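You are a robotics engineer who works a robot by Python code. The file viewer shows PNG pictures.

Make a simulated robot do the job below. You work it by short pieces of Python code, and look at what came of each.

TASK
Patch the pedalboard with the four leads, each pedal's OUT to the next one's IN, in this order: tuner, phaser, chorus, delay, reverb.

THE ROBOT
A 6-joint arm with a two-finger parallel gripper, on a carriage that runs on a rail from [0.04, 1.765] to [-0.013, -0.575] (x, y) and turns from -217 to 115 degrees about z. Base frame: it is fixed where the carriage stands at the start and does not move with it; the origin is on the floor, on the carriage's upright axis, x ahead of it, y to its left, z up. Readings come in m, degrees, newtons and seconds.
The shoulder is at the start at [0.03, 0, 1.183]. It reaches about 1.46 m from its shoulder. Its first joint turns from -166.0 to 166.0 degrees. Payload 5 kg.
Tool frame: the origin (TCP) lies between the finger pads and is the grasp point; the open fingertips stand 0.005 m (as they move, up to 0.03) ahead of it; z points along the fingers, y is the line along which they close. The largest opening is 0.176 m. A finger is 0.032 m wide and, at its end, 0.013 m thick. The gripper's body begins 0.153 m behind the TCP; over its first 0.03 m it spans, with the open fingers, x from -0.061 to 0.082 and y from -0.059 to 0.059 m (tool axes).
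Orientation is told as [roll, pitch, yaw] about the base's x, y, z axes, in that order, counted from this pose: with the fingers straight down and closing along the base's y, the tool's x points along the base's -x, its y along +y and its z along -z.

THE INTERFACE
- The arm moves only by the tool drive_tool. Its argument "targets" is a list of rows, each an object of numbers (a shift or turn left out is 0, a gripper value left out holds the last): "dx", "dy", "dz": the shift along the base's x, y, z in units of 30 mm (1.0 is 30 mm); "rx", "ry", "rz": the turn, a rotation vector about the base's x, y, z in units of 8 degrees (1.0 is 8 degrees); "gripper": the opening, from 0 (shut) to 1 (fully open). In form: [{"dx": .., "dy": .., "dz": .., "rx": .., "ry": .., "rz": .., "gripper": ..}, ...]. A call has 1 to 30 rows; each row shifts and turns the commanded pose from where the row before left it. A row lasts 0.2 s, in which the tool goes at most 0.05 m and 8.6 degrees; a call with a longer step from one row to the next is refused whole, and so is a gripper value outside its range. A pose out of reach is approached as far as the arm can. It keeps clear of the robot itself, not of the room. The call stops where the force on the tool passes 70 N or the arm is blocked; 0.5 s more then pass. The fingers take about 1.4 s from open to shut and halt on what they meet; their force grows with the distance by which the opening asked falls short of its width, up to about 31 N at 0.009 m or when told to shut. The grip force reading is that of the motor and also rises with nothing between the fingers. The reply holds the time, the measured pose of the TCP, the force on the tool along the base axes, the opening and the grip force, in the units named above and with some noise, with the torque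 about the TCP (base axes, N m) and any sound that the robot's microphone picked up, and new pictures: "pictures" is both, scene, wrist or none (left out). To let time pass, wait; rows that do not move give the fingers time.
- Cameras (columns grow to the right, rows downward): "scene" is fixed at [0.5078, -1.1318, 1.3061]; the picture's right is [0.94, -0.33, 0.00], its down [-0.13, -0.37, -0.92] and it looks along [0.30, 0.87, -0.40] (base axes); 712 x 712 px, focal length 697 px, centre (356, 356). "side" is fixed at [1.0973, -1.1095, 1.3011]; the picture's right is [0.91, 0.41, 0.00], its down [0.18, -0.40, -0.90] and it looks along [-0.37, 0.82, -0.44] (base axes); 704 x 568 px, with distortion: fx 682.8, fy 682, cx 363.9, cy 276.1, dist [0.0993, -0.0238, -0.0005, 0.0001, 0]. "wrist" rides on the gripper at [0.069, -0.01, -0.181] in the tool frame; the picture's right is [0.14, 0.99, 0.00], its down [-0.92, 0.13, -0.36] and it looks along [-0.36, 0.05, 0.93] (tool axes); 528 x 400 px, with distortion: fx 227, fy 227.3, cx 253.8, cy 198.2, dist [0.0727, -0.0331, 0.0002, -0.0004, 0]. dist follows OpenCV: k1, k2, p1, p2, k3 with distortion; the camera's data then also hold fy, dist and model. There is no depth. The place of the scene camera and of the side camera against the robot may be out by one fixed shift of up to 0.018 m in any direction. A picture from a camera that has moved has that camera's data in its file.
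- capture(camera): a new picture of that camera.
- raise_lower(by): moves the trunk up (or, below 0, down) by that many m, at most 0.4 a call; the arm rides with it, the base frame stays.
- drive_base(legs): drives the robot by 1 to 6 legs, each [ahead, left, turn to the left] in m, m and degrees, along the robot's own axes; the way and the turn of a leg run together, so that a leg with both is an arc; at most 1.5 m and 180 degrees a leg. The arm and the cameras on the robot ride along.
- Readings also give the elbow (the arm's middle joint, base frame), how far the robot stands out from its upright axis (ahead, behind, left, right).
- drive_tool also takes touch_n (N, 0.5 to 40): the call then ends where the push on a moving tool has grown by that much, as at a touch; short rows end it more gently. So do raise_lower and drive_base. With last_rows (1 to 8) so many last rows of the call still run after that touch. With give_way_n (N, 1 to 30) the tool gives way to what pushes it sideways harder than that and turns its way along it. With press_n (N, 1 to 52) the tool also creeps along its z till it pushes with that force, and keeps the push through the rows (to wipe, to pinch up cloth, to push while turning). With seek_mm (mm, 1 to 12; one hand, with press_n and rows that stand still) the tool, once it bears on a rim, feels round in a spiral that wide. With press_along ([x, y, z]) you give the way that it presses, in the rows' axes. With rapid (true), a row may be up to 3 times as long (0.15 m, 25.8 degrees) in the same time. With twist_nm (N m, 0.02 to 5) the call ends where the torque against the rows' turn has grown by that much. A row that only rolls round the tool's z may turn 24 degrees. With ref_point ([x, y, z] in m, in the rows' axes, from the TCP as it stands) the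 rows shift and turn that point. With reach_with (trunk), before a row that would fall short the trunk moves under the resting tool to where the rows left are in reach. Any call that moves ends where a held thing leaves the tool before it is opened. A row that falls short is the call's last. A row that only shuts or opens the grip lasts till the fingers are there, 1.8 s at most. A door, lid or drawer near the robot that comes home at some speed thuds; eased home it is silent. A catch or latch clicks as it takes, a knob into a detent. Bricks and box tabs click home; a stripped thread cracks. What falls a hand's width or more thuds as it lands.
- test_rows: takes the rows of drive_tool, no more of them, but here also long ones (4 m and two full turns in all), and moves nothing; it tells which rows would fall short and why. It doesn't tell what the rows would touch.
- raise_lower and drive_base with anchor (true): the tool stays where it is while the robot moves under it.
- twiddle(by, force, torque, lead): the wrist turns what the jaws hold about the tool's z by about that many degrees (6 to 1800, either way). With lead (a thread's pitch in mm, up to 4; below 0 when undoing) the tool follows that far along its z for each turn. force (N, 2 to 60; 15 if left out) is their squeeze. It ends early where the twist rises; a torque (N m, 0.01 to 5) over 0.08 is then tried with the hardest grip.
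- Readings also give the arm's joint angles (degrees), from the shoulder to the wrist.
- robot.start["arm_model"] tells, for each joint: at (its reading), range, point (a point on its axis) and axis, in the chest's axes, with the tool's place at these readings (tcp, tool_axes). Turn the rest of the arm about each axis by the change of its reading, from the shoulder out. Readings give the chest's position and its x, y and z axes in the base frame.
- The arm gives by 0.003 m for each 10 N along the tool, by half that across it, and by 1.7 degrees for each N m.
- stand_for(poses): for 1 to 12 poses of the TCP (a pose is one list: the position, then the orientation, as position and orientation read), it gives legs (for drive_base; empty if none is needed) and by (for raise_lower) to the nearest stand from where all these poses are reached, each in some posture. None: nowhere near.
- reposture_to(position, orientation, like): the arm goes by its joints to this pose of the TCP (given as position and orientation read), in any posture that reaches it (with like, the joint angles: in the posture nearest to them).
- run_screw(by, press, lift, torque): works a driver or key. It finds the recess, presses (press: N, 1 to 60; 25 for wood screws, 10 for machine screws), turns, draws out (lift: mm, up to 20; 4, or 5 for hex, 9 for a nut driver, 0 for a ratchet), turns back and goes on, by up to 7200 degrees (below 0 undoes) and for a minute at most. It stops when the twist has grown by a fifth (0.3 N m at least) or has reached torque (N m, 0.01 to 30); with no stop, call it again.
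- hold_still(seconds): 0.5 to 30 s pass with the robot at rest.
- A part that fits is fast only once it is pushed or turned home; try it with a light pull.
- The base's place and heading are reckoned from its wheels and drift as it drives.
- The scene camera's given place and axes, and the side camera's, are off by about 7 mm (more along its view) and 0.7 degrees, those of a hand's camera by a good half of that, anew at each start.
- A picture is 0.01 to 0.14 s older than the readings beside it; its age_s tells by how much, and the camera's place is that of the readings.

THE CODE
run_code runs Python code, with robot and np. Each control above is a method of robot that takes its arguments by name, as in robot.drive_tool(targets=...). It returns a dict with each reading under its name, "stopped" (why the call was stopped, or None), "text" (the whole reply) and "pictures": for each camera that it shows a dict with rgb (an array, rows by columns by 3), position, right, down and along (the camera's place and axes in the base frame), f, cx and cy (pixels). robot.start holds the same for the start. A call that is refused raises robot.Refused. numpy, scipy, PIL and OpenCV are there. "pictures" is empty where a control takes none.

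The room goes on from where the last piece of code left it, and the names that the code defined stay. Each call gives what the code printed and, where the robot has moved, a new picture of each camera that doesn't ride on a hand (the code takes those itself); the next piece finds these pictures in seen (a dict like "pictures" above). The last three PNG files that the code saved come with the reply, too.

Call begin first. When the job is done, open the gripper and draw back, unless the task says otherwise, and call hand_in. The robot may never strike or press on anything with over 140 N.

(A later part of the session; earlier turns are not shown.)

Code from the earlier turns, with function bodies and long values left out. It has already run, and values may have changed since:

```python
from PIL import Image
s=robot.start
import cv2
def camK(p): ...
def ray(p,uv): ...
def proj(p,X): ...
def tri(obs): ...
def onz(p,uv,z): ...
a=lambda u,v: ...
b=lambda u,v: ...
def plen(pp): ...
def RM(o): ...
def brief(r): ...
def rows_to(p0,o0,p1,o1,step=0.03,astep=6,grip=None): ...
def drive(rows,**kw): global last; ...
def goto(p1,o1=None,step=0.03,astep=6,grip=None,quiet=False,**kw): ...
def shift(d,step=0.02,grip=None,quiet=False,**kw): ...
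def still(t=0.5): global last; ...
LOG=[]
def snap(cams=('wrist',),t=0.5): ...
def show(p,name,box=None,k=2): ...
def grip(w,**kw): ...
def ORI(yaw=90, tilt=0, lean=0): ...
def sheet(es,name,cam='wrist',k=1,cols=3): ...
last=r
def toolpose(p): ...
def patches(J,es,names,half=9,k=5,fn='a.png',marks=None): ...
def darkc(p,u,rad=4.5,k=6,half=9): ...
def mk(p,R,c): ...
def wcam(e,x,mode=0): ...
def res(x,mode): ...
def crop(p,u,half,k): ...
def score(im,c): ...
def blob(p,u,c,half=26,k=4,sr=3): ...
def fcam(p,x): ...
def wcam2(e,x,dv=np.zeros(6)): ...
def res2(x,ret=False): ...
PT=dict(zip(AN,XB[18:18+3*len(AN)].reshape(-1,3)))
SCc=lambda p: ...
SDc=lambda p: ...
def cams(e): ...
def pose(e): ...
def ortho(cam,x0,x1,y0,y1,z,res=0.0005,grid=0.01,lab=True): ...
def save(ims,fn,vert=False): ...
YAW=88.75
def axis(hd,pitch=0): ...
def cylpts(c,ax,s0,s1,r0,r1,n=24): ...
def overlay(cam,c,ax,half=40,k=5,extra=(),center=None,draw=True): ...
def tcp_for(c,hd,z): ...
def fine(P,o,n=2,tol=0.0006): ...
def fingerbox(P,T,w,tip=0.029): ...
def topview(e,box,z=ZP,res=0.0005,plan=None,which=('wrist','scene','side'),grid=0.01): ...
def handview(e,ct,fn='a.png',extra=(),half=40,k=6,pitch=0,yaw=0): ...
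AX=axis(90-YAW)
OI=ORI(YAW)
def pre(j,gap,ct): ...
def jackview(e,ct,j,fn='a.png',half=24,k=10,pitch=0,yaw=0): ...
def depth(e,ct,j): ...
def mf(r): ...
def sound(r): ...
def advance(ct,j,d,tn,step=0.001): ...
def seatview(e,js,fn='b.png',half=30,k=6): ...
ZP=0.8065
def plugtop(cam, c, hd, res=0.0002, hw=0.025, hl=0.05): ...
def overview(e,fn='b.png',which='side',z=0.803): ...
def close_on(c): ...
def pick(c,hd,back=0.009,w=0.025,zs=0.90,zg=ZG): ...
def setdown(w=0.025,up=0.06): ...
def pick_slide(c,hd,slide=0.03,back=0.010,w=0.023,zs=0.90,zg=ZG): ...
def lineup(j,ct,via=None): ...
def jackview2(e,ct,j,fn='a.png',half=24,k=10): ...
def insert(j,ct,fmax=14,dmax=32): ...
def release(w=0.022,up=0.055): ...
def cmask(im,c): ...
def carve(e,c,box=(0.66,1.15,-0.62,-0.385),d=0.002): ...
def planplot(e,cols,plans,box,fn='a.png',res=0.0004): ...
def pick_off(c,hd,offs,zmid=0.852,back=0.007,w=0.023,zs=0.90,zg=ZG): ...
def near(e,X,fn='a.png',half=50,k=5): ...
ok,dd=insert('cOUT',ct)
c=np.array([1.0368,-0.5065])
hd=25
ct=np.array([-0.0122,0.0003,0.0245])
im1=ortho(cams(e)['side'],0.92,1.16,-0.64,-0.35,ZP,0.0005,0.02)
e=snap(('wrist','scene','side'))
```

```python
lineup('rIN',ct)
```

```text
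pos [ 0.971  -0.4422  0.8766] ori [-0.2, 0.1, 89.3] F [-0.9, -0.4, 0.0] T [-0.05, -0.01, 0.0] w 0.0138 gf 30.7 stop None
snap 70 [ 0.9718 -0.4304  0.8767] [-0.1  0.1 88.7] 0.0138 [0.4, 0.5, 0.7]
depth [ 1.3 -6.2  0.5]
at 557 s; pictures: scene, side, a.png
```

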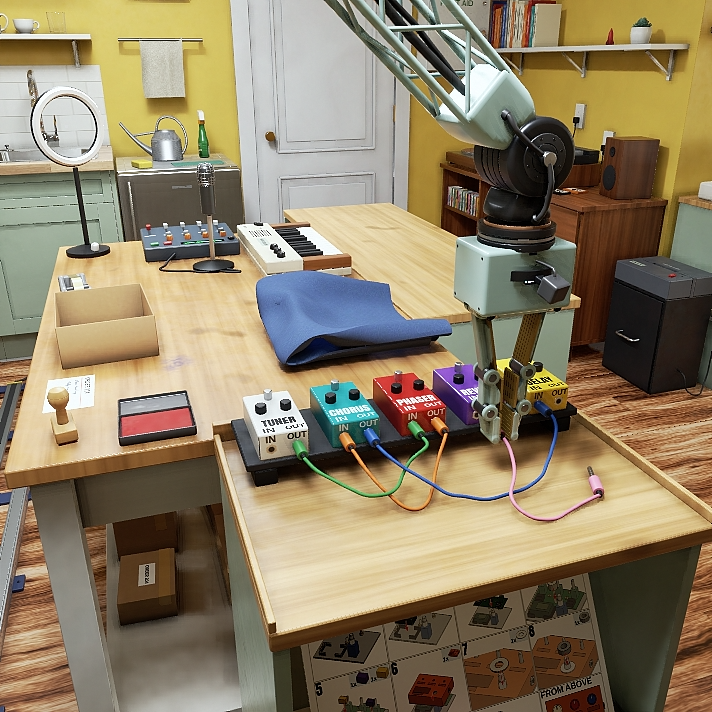

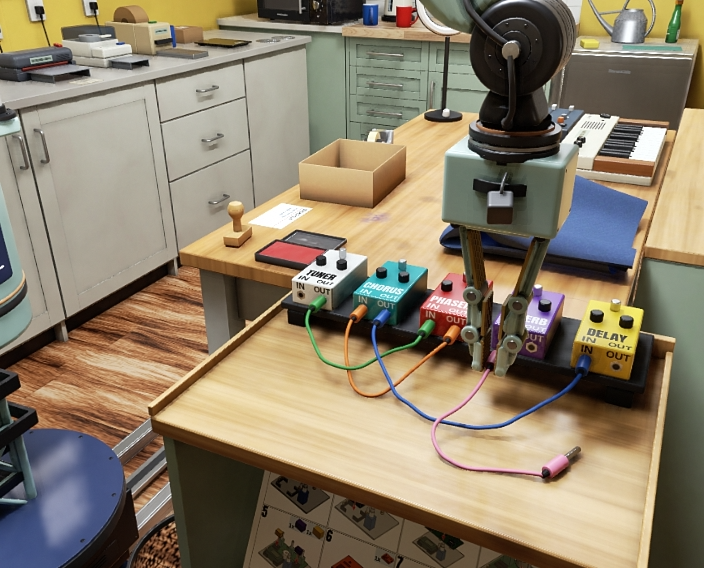

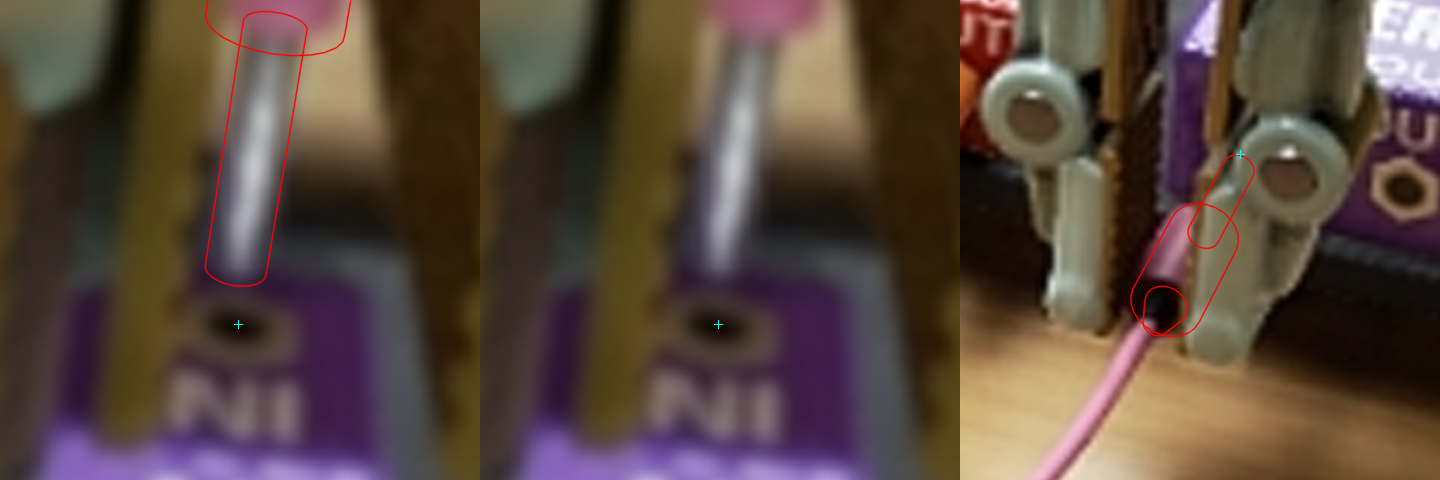

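```python
shift([-0.0007,0,-0.0003],quiet=True)
ok,dd=insert('rIN',ct);print(ok,dd)
if ok:
    release()
    goto([1.04,-0.50,0.93],ORI(80),grip=0.8,quiet=True)
    e=snap(('wrist','scene','side'));seatview(e,['rIN'])
    planplot(e,'b',[],(0.92,1.16,-0.60,-0.35),res=0.0004)
```

```text
depth [-0.4 -2.3 -0. ] Fend [0.2, 0.2, 0.6] F [-0.04 -0.04  0.  ] T [0.01, -0.01, 0.03] w 0.0138  [] []
depth [ 0.5  1.4 -0.3] Fend [0.3, -0.6, 0.2] F [0.09 0.03 0.32] T [-0.03, -0.03, 0.0] w 0.0138  [] []
depth [0.8 6.7 0.5] Fend [-1.3, -0.9, -0.3] F [-0.46 -0.14 -0.08] T [0.0, 0.01, 0.04] w 0.0138  [] []
depth [-0.2 10.  -0.3] Fend [-1.3, -0.6, 0.5] F [-1.84 -0.12 -0.05] T [0.0, 0.03, 0.05] w 0.0138  [] []
depth [-0.4 12.4 -0.2] Fend [1.7, -3.3, -3.0] F [ 1.84 -3.89 -1.68] T [-0.17, -0.04, -0.08] w 0.0138  [] []
depth [-0.8 16.1 -0.1] Fend [-1.6, -3.8, 0.4] F [-1.5  -2.6   0.08] T [-0.02, 0.02, 0.08] w 0.0138  [] []
depth [ 0.3 19.7  0. ] Fend [-3.6, -6.8, 1.1] F [-1.22 -6.71  0.  ] T [-0.11, -0.01, 0.01] w 0.0138  [] []
depth [-0.1 20.8 -0.5] Fend [-3.3, -11.8, -0.8] F [ -1.19 -11.04  -0.49] T [-0.27, 0.04, 0.06] w 0.0138  [] []
depth [-0.4 24.8 -0.8] Fend [-2.8, -9.9, 0.8] F [-1.95 -8.82  0.06] T [-0.21, 0.04, 0.09] w 0.0138  [] []
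depth [ 0.6 27.6 -0. ] Fend [1.1, -9.2, -1.8] F [ 0.27 -6.7  -2.62] T [-0.27, 0.01, -0.04] w 0.0138  [] []
depth [-0.3 28.8 -0.7] Fend [1.2, -9.3, 0.6] F [ 1.2  -8.92 -0.25] T [-0.22, -0.02, -0.09] w 0.0138  [] []
depth [ 0.2 31.  -0.1] Fend [1.5, -8.7, -0.1] F [ 2.36 -9.33 -0.5 ] T [-0.24, -0.05, -0.04] w 0.0138  ['heard: snap'] []
depth [-0.3 32.5 -0.1] Fend [-2.7, -11.0, -0.8] F [ -2.39 -10.61  -0.07] T [-0.26, 0.04, 0.12] w 0.0138  [] []
True [-0.3 32.5 -0.1]
relaxed [-0.51 -7.6   0.67]
pos [ 0.9706 -0.3919  0.8764] ori [0.0, 0.3, 88.6] F [0.4, 0.4, 0.2] T [0.01, -0.02, 0.01] w 0.0217 gf 0.1 stop None
pos [ 0.9707 -0.3905  0.9309] ori [-0.1, 0.3, 88.6] F [-1.1, 0.3, -0.7] T [-0.01, 0.0, -0.01] w 0.0217 gf 0.0 stop None
snap 71 [ 1.0411 -0.4984  0.931 ] [ 0.1 -0.3 80. ] 0.1411 [0.5, 0.3, -0.7]
at 595 s; pictures: scene, side, b.png, a.png
```

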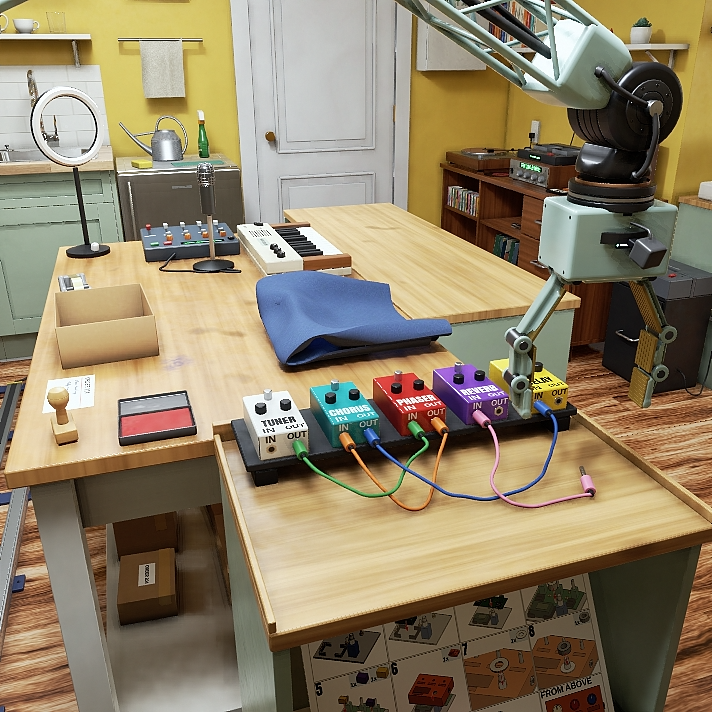

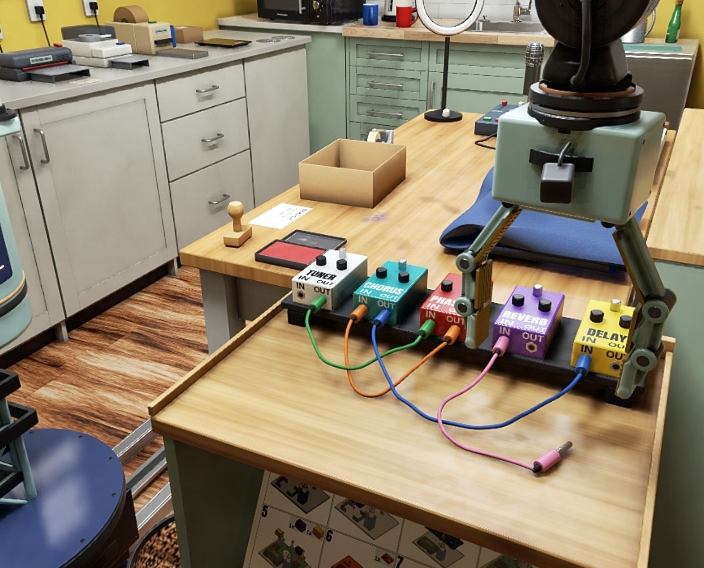

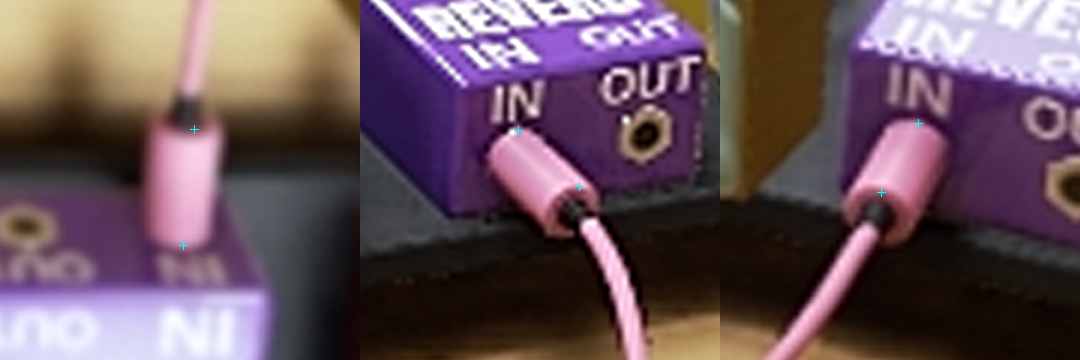

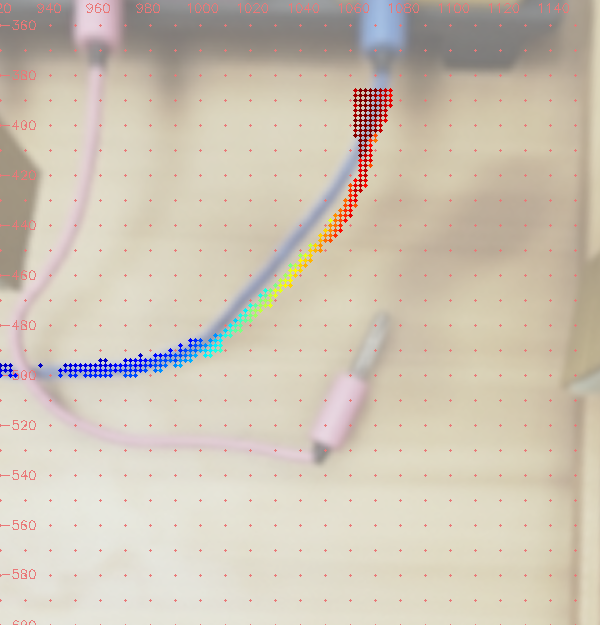

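```python
c=np.array([1.0565,-0.5133]);hd=24.5
save([plugtop(cams(e)[n],c,hd,hw=0.035) for n in ('wrist','side','scene')],'b.png')
ct=pick(c,hd,back=0.0068,w=0.024)
if ct is not None: handview(LOG[-1],ct)
```

```text
pos [ 1.0544 -0.5199  0.8301] ori [-0.2, 0.2, 65.4] F [0.3, -0.4, 0.8] T [-0.03, 0.01, 0.01] w 0.014 gf 30.5 stop None
snap 72 [ 1.0544 -0.5199  0.8301] [-0.2  0.2 65.4] 0.014 [0.4, -0.6, 0.0]
ct [-0.0067  0.0007  0.024 ]
at 605 s; pictures: scene, side, b.png, a.png
```

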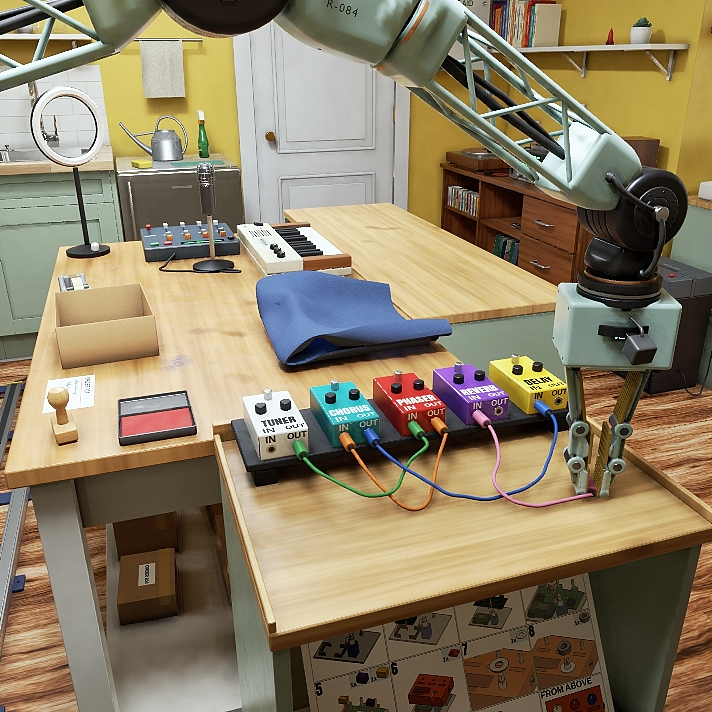

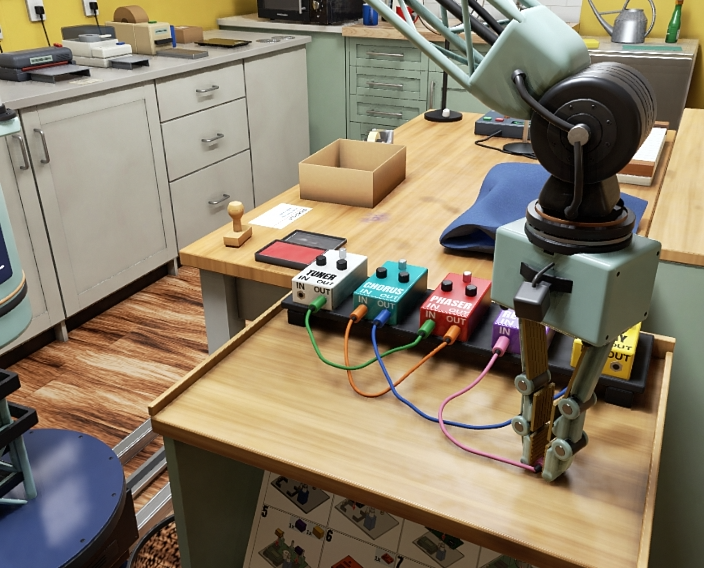

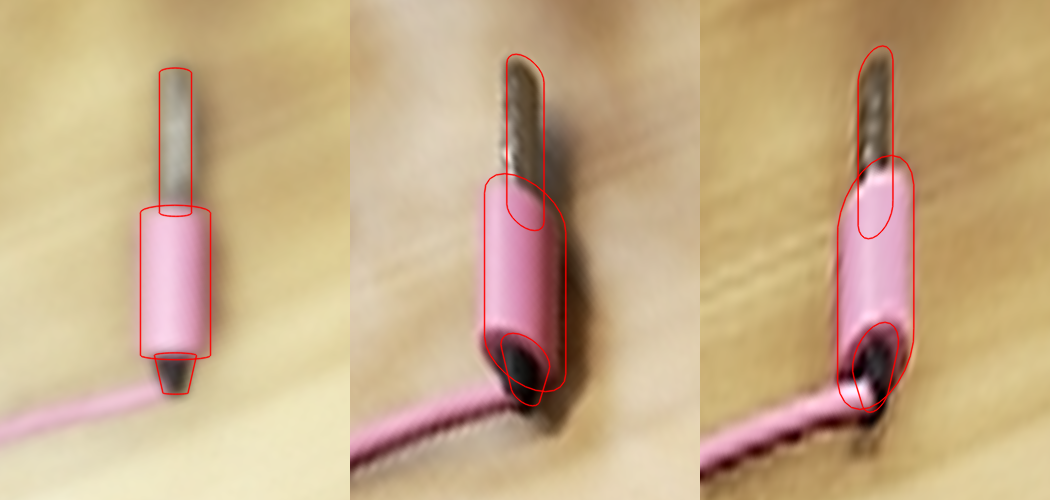

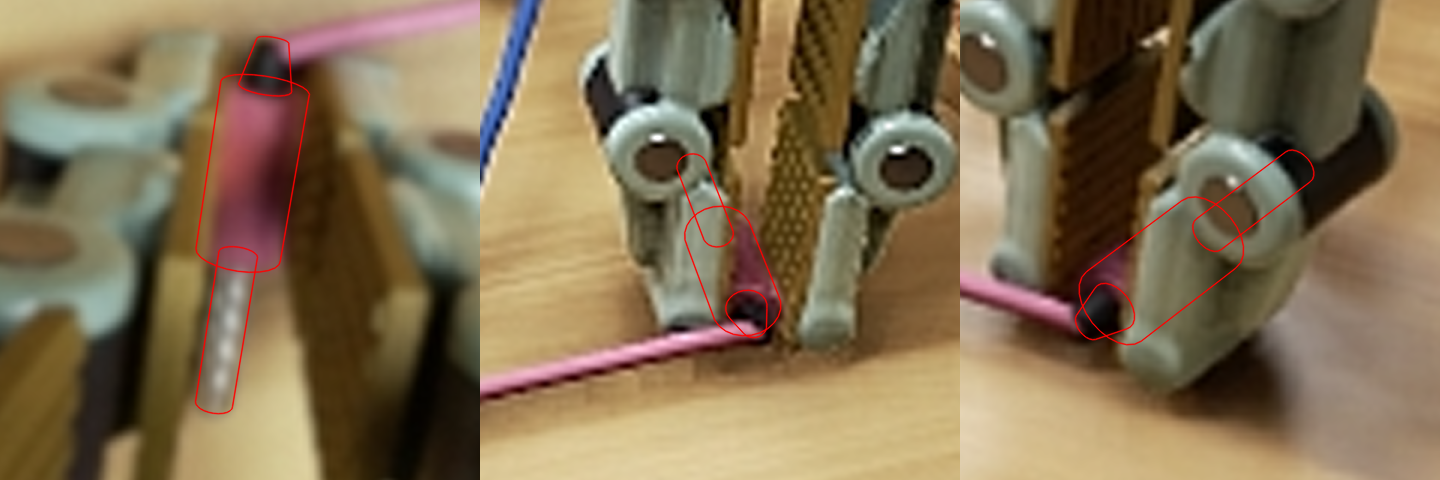

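```python
ct=np.array([-0.0075,0.0003,0.0234])
print(robot.test_rows(targets=rows_to(last['position'],last['orientation'],pre('dOUT',-0.033,ct),OI))['text'])
goto([1.075,-0.505,0.88],ORI(90-25),step=0.006,astep=3)
goto([1.10,-0.455,0.882],ORI(90-10),step=0.006,astep=3)
lineup('dOUT',ct)
```

```text
every row is in reach
pos [ 1.0738 -0.5068  0.8808] ori [0.0, -0.1, 64.9] F [-1.1, 0.8, 0.4] T [0.02, 0.02, 0.0] w 0.014 gf 31.0 stop None
pos [ 1.0999 -0.4544  0.8815] ori [-0.2, -0.3, 80.4] F [0.5, -0.2, -0.7] T [0.03, 0.03, 0.03] w 0.014 gf 30.9 stop None
pos [ 1.1029 -0.4391  0.8754] ori [0.1, 0.3, 88.1] F [0.5, 0.5, -0.4] T [0.0, 0.0, 0.0] w 0.014 gf 31.2 stop None
snap 73 [ 1.102  -0.4279  0.8758] [-0.1 -0.2 88.6] 0.014 [-0.1, 0.3, -0.2]
depth [-0.2 -5.3  0.5]
at 616 s; pictures: scene, side, a.png
```

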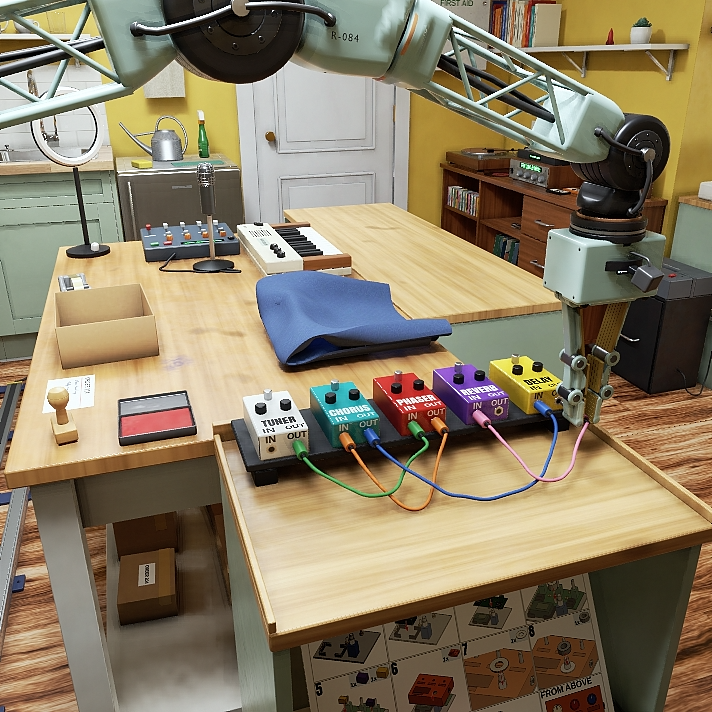

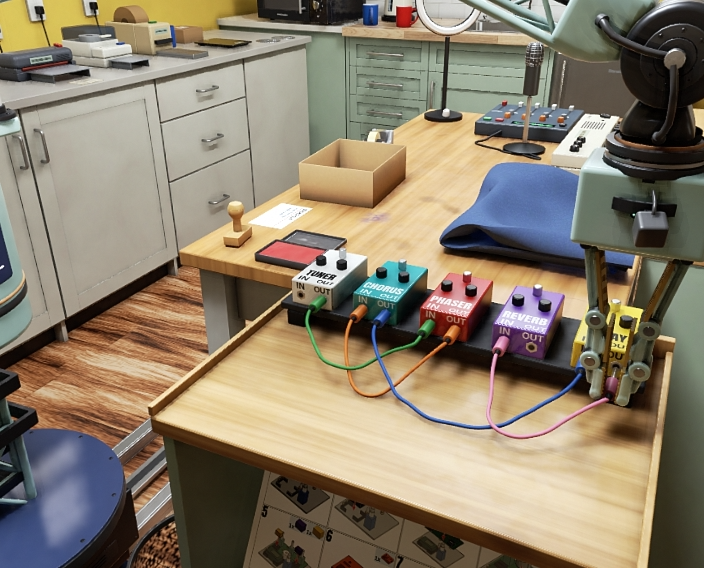

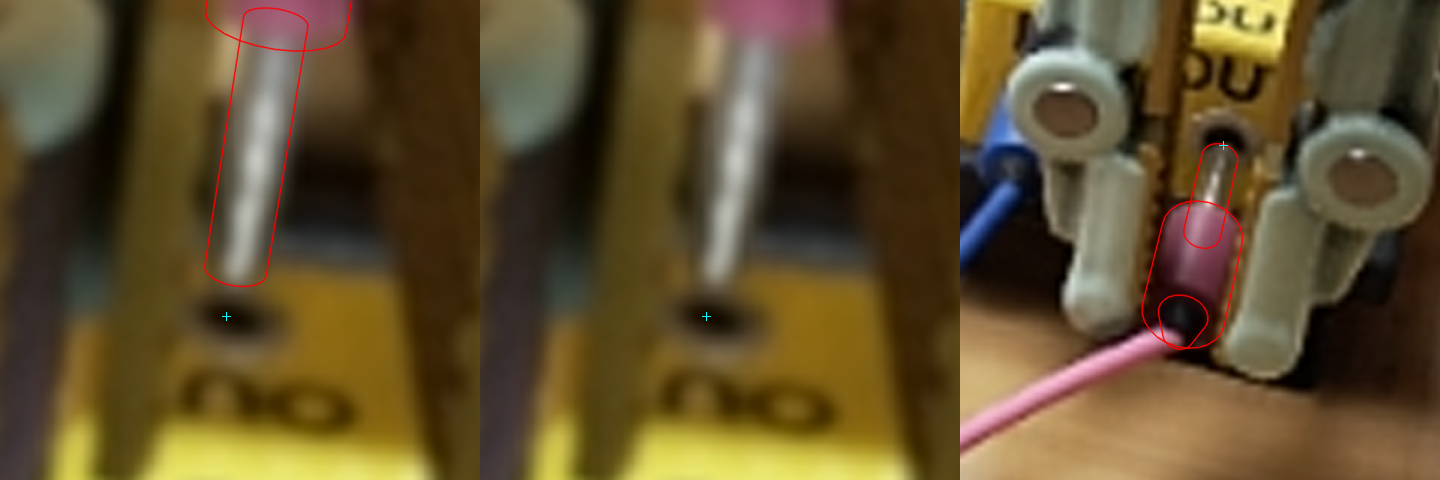

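```python
ok,dd=insert('dOUT',ct,dmax=33.5);print(ok,dd)
if ok:
    release(w=0.019)
    goto([1.03,-0.47,0.94],ORI(YAW),grip=0.9,quiet=True)
    e=snap(('wrist','scene','side'));seatview(e,['dOUT','dIN','rIN'])
```

```text
depth [-0.2 -1.4 -0.7] Fend [-0.1, 0.3, -0.1] F [-0.12 -0.06 -0.65] T [0.01, -0.04, 0.0] w 0.014  [] []
depth [-0.1  3.2  1. ] Fend [-0.2, 0.0, 0.1] F [-0.32 -0.13 -0.37] T [-0.01, 0.01, 0.0] w 0.014  [] []
depth [-0.2  6.4 -0.5] Fend [-1.2, -0.8, -0.2] F [-1.41 -0.69 -0.52] T [-0.01, 0.05, 0.04] w 0.014  [] []
depth [-1.1 11.2 -0.1] Fend [0.6, -1.3, -2.8] F [ 0.41 -1.61 -2.85] T [-0.18, -0.03, -0.07] w 0.014  [] []
depth [-0.8 12.5 -0.4] Fend [-0.6, -3.9, -0.2] F [ 0.1  -4.48 -0.05] T [-0.11, 0.02, 0.0] w 0.014  [] []
depth [-0.2 17.1  0.2] Fend [0.0, -2.7, 0.5] F [ 0.27 -2.53 -0.76] T [-0.08, 0.01, -0.02] w 0.014  [] []
depth [-0.5 18.7 -1. ] Fend [-0.3, -6.3, 0.1] F [-0.23 -6.74  0.06] T [-0.17, -0.01, 0.02] w 0.014  [] []
depth [-0.6 21.  -0.7] Fend [0.7, -11.8, 1.4] F [ -0.06 -11.92   1.91] T [-0.21, -0.04, -0.02] w 0.014  [] []
depth [-0.6 24.5  0.7] Fend [1.6, -8.6, -1.7] F [-0.46 -8.71  0.33] T [-0.18, 0.0, 0.03] w 0.014  [] []
depth [-0.8 27.7  0.7] Fend [1.0, -8.9, -1.3] F [-0.27 -8.76 -0.01] T [-0.2, 0.01, 0.0] w 0.014  [] []
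depth [-0.5 28.8 -0.1] Fend [-0.6, -8.7, -0.9] F [-0.82 -7.71  0.45] T [-0.16, 0.01, 0.05] w 0.014  [] ['heard: snap']
depth [-0.3 29.1  0. ] Fend [1.6, -9.2, 0.7] F [ 1.01 -9.04  0.15] T [-0.22, -0.01, -0.06] w 0.014  [] []
depth [-0.2 29.5  0.2] Fend [1.3, -11.4, -0.6] F [  1.7  -11.97  -0.25] T [-0.29, 0.0, -0.02] w 0.014  [] []
depth [ 0.6 31.9  0.1] Fend [1.2, -4.2, -0.1] F [ 1.53 -2.2   0.22] T [-0.08, -0.05, -0.03] w 0.014 stopped in row 5: th [] []
depth [ 0.6 31.9 -0.1] Fend [-2.0, -3.9, 0.6] F [-1.67 -5.66  0.21] T [-0.14, 0.08, 0.09] w 0.014  [] []
depth [ 0.5 31.9 -0.8] Fend [3.0, -10.0, -2.1] F [  3.32 -10.13  -2.09] T [-0.27, -0.1, -0.02] w 0.014  [] []
depth [ 0.6 31.8  0.4] Fend [-2.0, -14.5, 0.4] F [ -1.73 -14.02   0.62] T [-0.31, 0.04, 0.07] w 0.014  [] []
False [ 0.6 31.8  0.4]
at 656 s; pictures: scene, side
```

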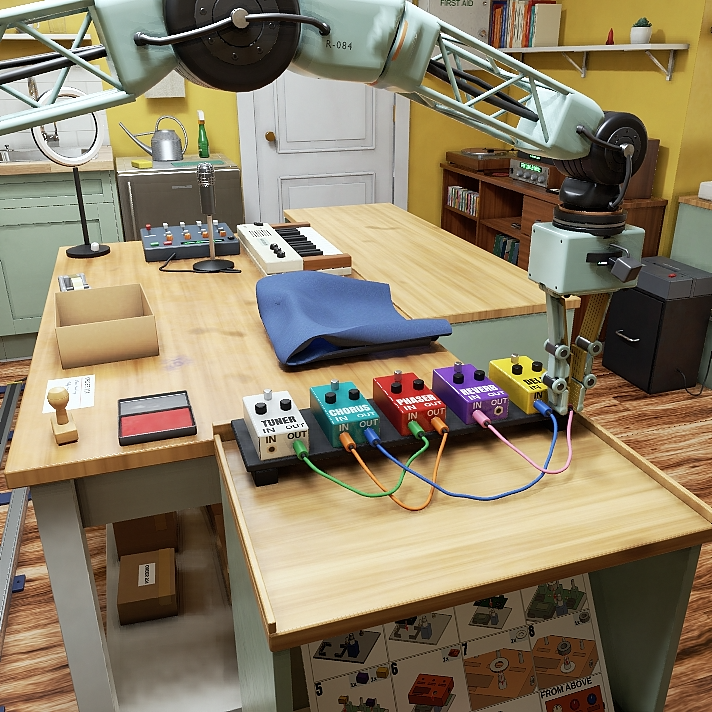

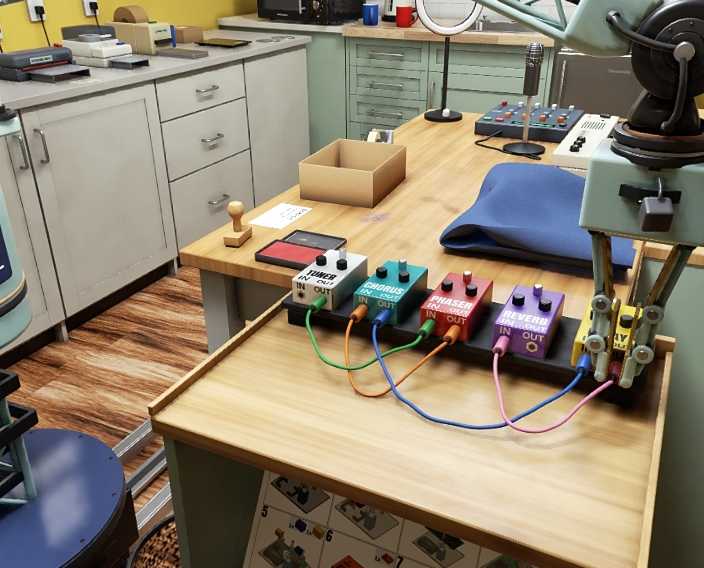

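```python
release(w=0.019)
goto([1.03,-0.47,0.95],ORI(YAW),grip=1,quiet=True)
e=snap(('wrist','scene','side'));seatview(e,['dOUT','dIN','rIN'])
```

```text
relaxed [ -1.15 -11.85  -0.12]
pos [ 1.102  -0.3904  0.8752] ori [0.2, 0.1, 88.7] F [0.3, -0.2, 0.1] T [0.03, -0.01, -0.01] w 0.0187 gf 0.0 stop None
pos [ 1.1038 -0.3874  0.8788] ori [0.2, 0.1, 88.7] F [-1.1, -3.7, 0.5] T [-0.08, -0.02, 0.08] w 0.0187 gf 0.7 stop stopped in row 3: the force on the tool changed by as much as was asked; the commanded pose now lies on the row's line, as far along as the tool got
snap 74 [ 1.0297 -0.4686  0.9494] [-0.2 -0.1 88.7] 0.1763 [0.3, 0.3, 0.0]
at 663 s; pictures: scene, side, b.png
```

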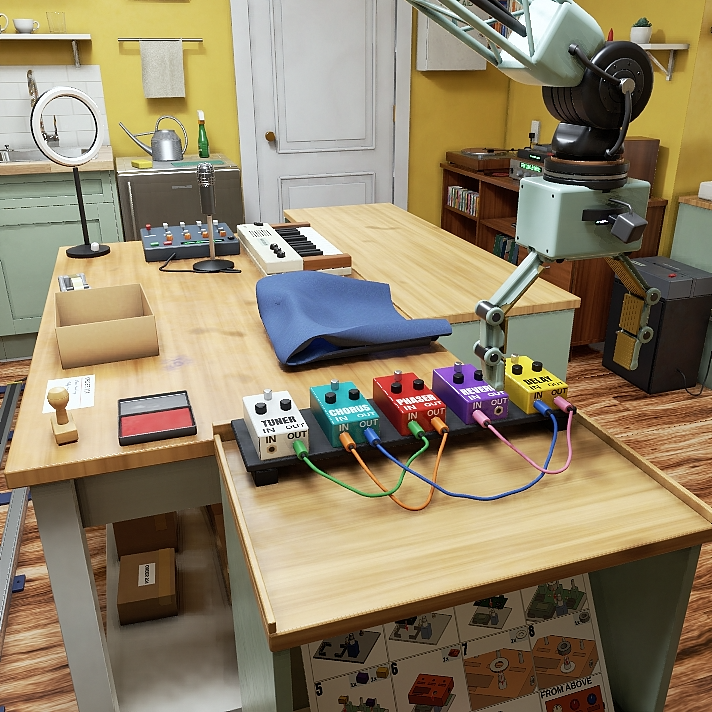

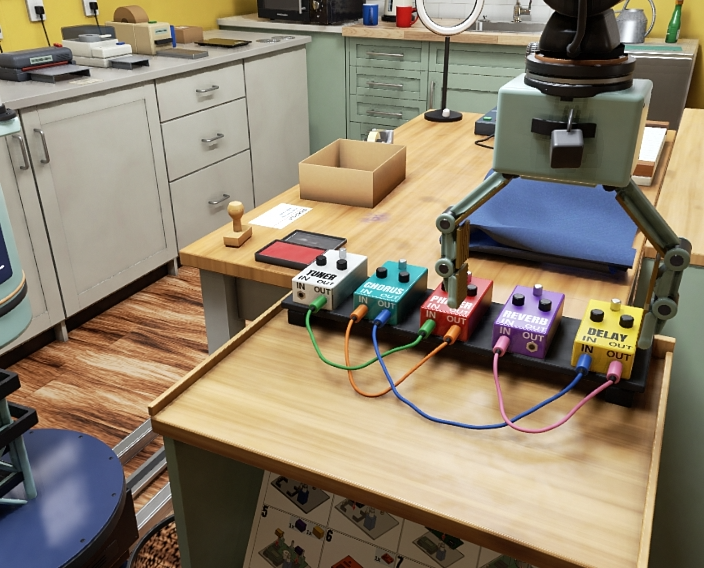

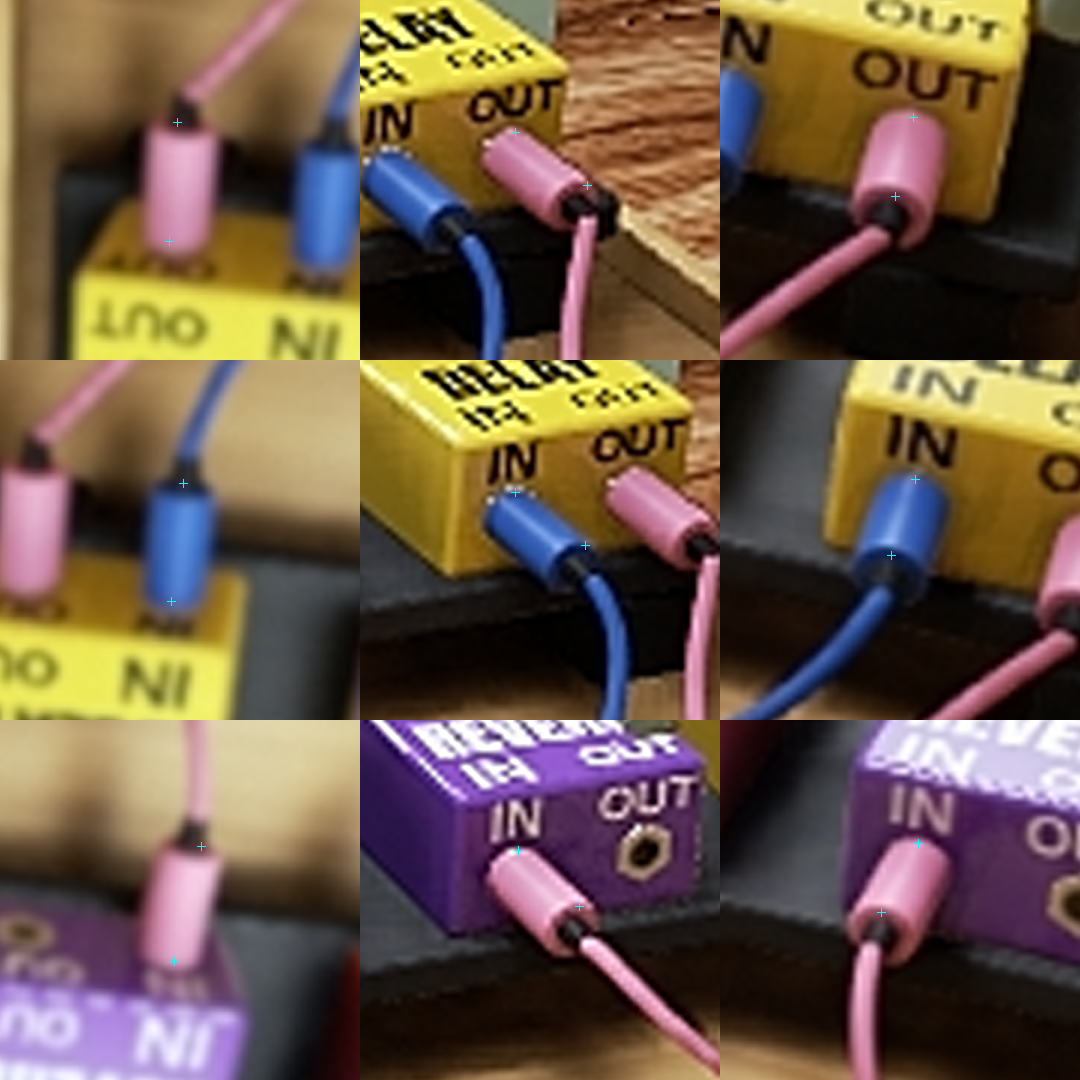

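```python
CL=[]
for P in ([1.03,-0.44,0.925],[0.88,-0.44,0.925],[0.75,-0.44,0.925]):
    goto(P,ORI(YAW,0),quiet=True);CL.append(snap(('wrist','scene','side')))
goto([0.62,-0.62,1.09],ORI(90),quiet=True)
e=snap(('wrist','scene','side'))
# shift of each pedal top against the start pictures
def shiftpx(A,B,u,h=14):
    x,y=int(u[0]),int(u[1]);g=lambda im:cv2.cvtColor(im,cv2.COLOR_RGB2GRAY).astype(np.float32)
    a_=g(A)[y-h:y+h,x-h-6:x+h+6];b_=g(B)[y-h:y+h,x-h-6:x+h+6]
    W=np.eye(2,3,dtype=np.float32);cc,W=cv2.findTransformECC(a_,b_,W,cv2.MOTION_TRANSLATION,(3,100,1e-5),None,3);return W[:,2].round(2)
for i,n in enumerate(['tuner','chorus','phaser','reverb','delay']):
    X=(PT['k%d'%(2*i)]+PT['k%d'%(2*i+1)])/2+[0,-0.01,0]
    print(n,[shiftpx(LOG[19][cn]['rgb'] if 0 else s['pictures'][cn]['rgb'],e[cn]['rgb'],proj(cams(e)[cn],X)) for cn in('scene','side')])
# plug tops, rectified at plug height from the nearest wrist view
ims=[]
for j in ['tOUT','cIN','cOUT','pIN','pOUT','rIN','dIN','dOUT']:
    E=min(CL,key=lambda E:abs(E['pos'][0]-PT[j][0]))
    ims.append(plugtop(cams(E)['wrist'],PT[j]-AX*0.0125,90-YAW,hw=0.018,hl=0.04))
save(ims,'a.png')
save(np.vstack([np.array(Image.fromarray(e['side']['rgb']).crop((280,240,670,450)).resize((1560,840),Image.LANCZOS))]),'b.png')
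```

```text
snap 75 [ 1.0296 -0.4409  0.9247] [ 0.1  0.1 88.6] 0.1763 [0.9, -0.4, 0.0]
snap 76 [ 0.8796 -0.4401  0.926 ] [ 0.   0.2 88.5] 0.1763 [0.0, 1.0, -0.7]
snap 77 [ 0.7521 -0.4399  0.9257] [ 0.2 -0.2 89. ] 0.1763 [0.2, -1.1, 0.5]
snap 78 [ 0.6185 -0.6198  1.0896] [-0.2 -0.1 89.8] 0.1763 [-0.2, -0.1, 0.5]
tuner [array([-0.06, -0.29], dtype=float32), array([ 0.26, -0.16], dtype=float32)]
chorus [array([-0.2 , -0.31], dtype=float32), array([ 0.36, -0.33], dtype=float32)]
phaser [array([-0.26, -0.46], dtype=float32), array([ 0.42, -0.34], dtype=float32)]
reverb [array([-0.46, -0.48], dtype=float32), array([ 0.34, -0.5 ], dtype=float32)]
delay [array([-0.62, -0.5 ], dtype=float32), array([ 0.36, -0.68], dtype=float32)]
at 672 s; pictures: scene, side, a.png, b.png
```

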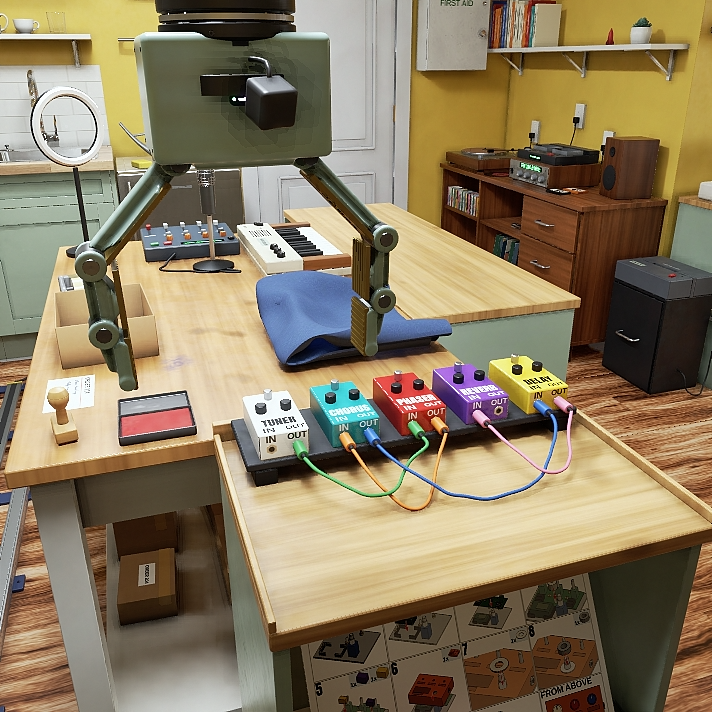

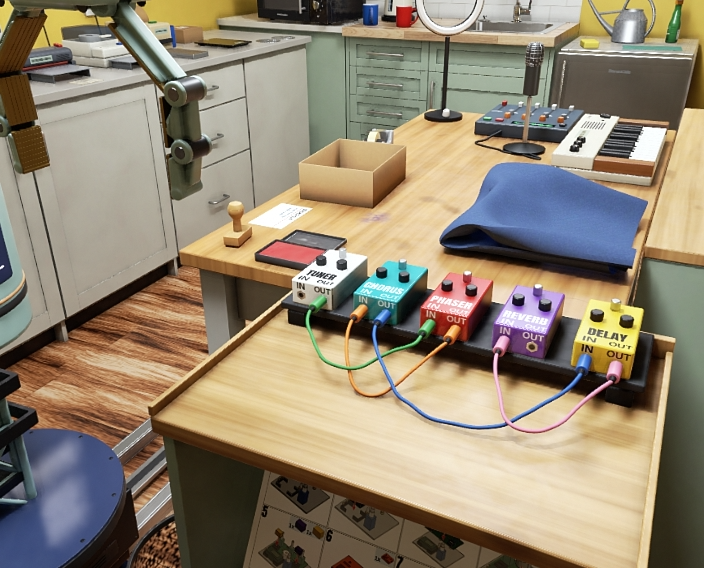

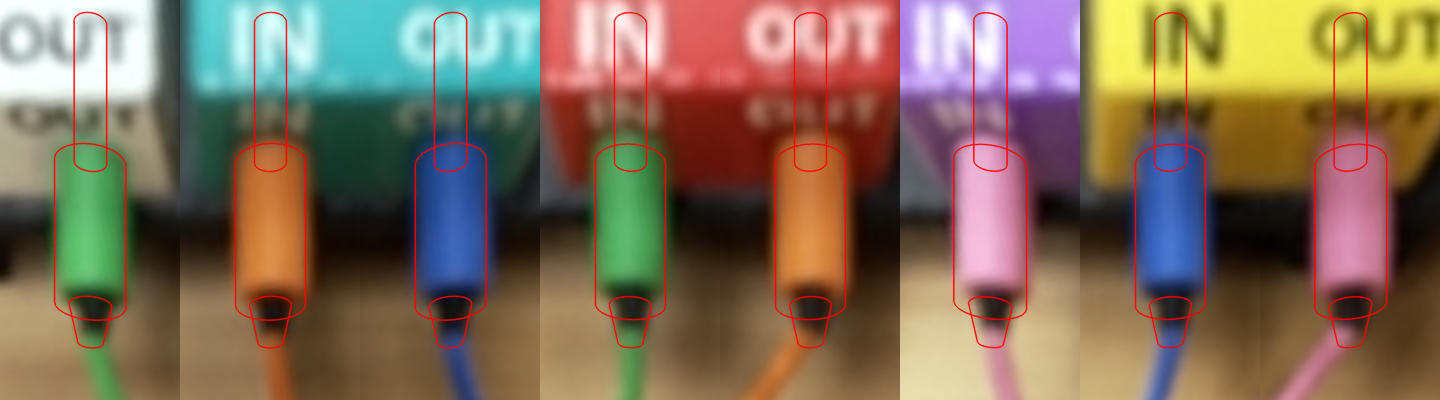

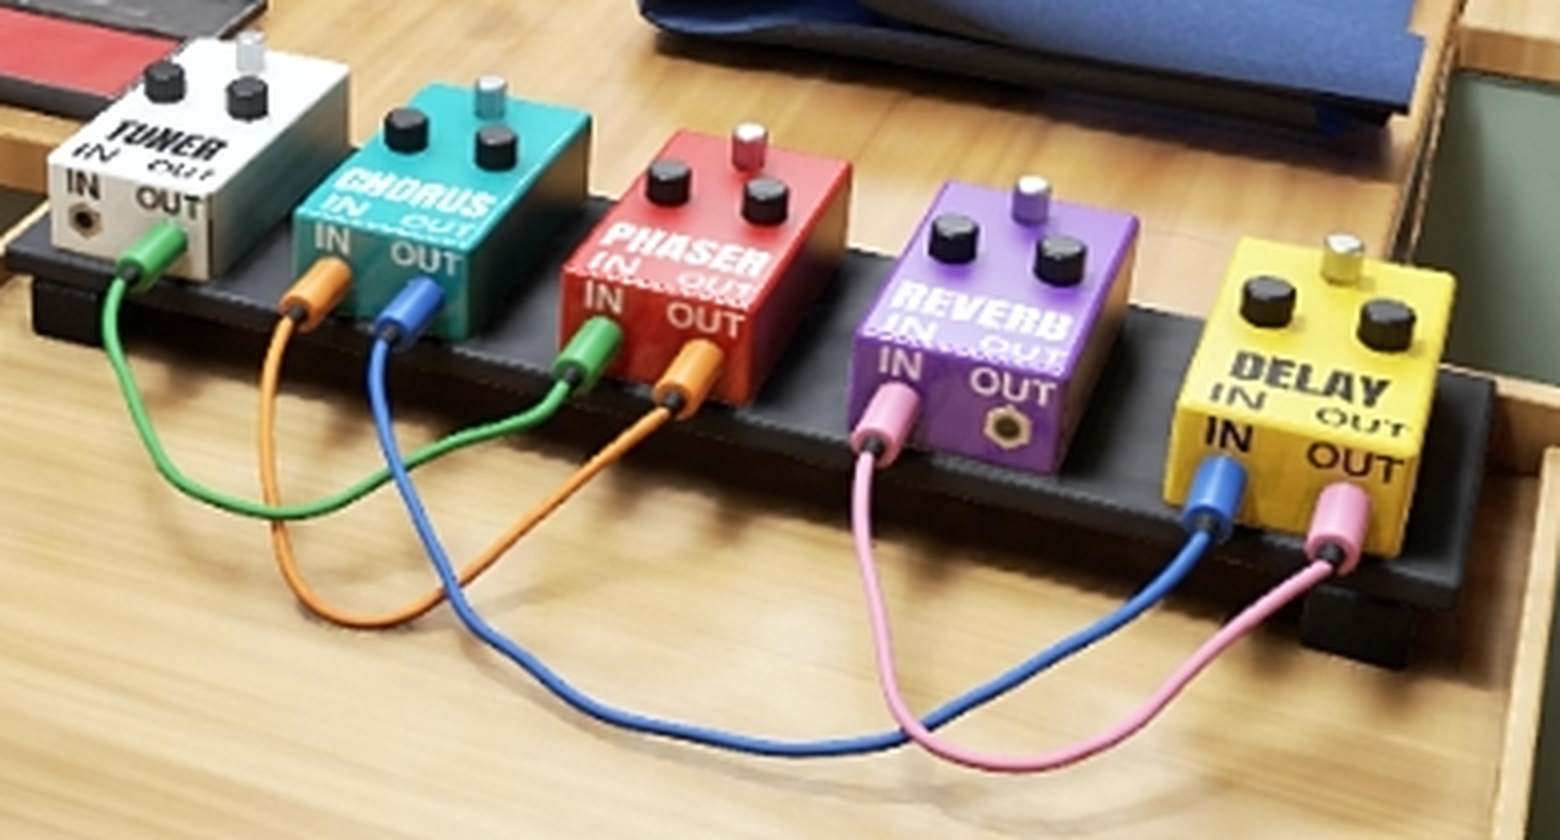

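```python
e0=e
r=still(5);print(sound(r))
e=snap(('scene','side'))
out=[]
for cn in('scene','side'):
    A=cv2.GaussianBlur(s['pictures'][cn]['rgb'],(5,5),0).astype(int);B=cv2.GaussianBlur(e[cn]['rgb'],(5,5),0).astype(int)
    m=np.abs(A-B).max(2)>35;im=(e[cn]['rgb']*0.5).astype(np.uint8);im[m]=[255,0,0];out.append(im[-568:,:704])
    C=cv2.GaussianBlur(e0[cn]['rgb'],(5,5),0).astype(int);print(cn,'changed px while waiting',int((np.abs(C-B).max(2)>35).sum()))
save(out,'a.png')
```

```text
[]
snap 79 [ 0.6187 -0.6198  1.0896] [-0.3 -0.1 89.8] 0.1763 [0.0, 0.0, 0.3]
scene changed px while waiting 34
side changed px while waiting 0
at 677 s; pictures: scene, side, a.png
```

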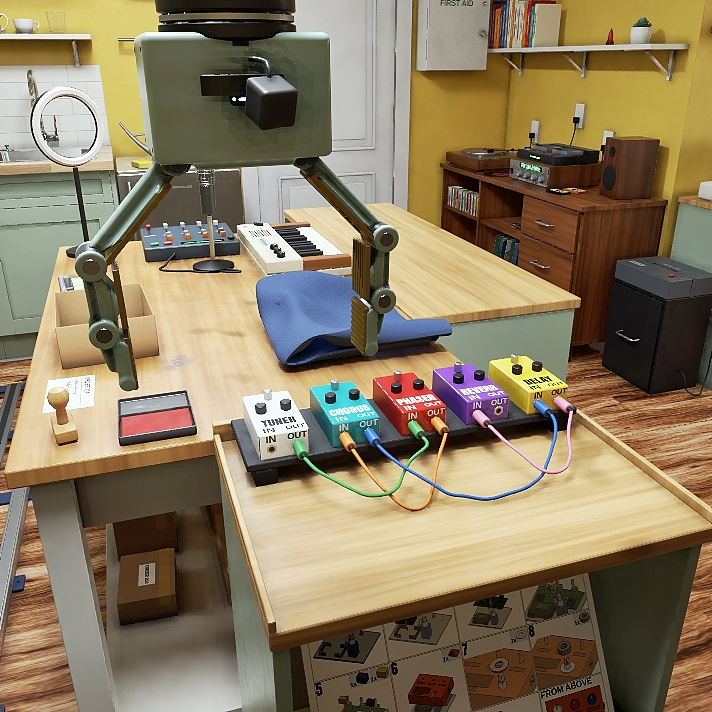

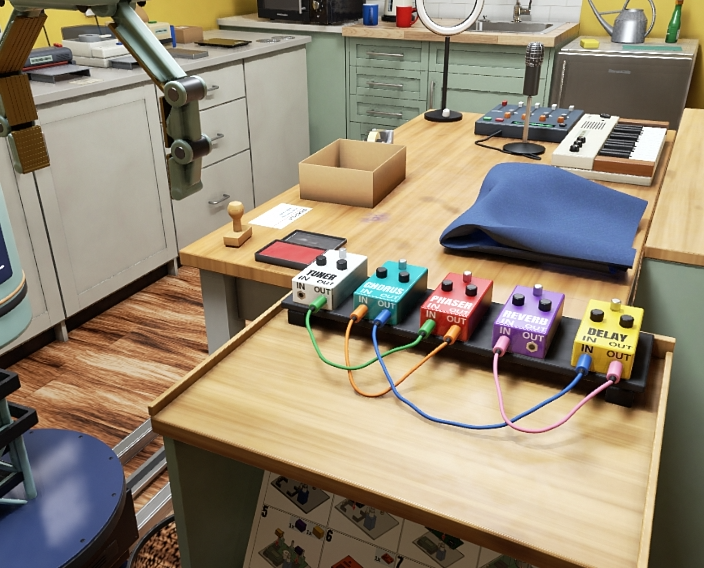

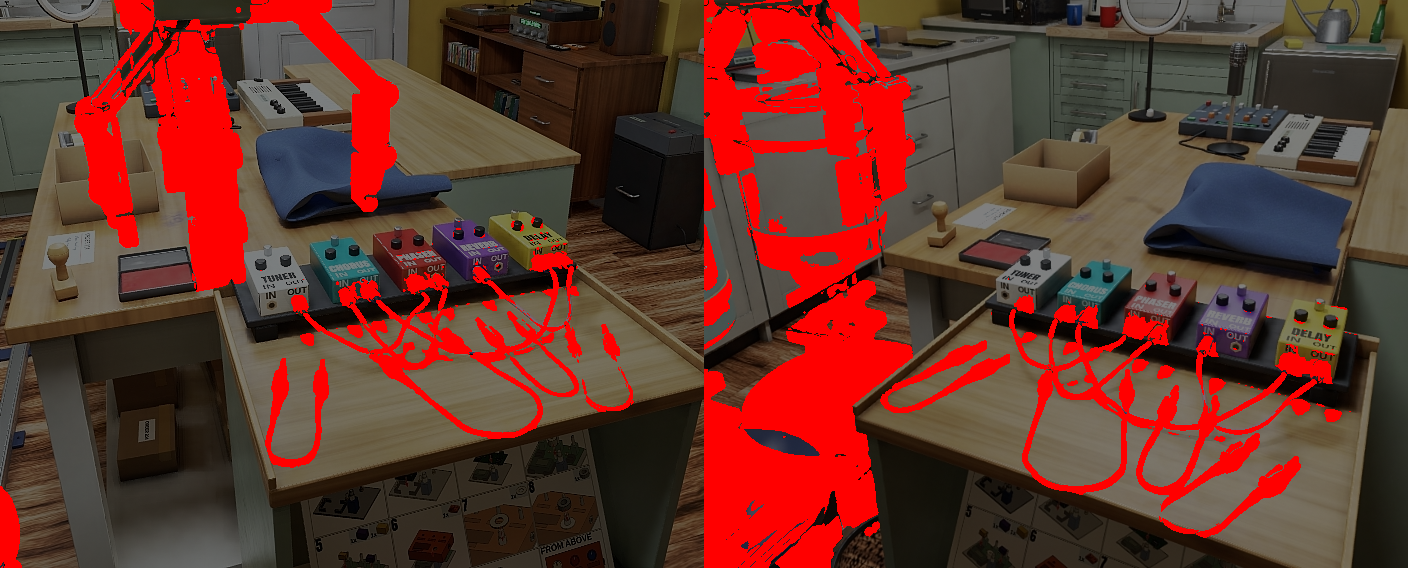

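Request:
hand_in()

```text
Handed in.
```

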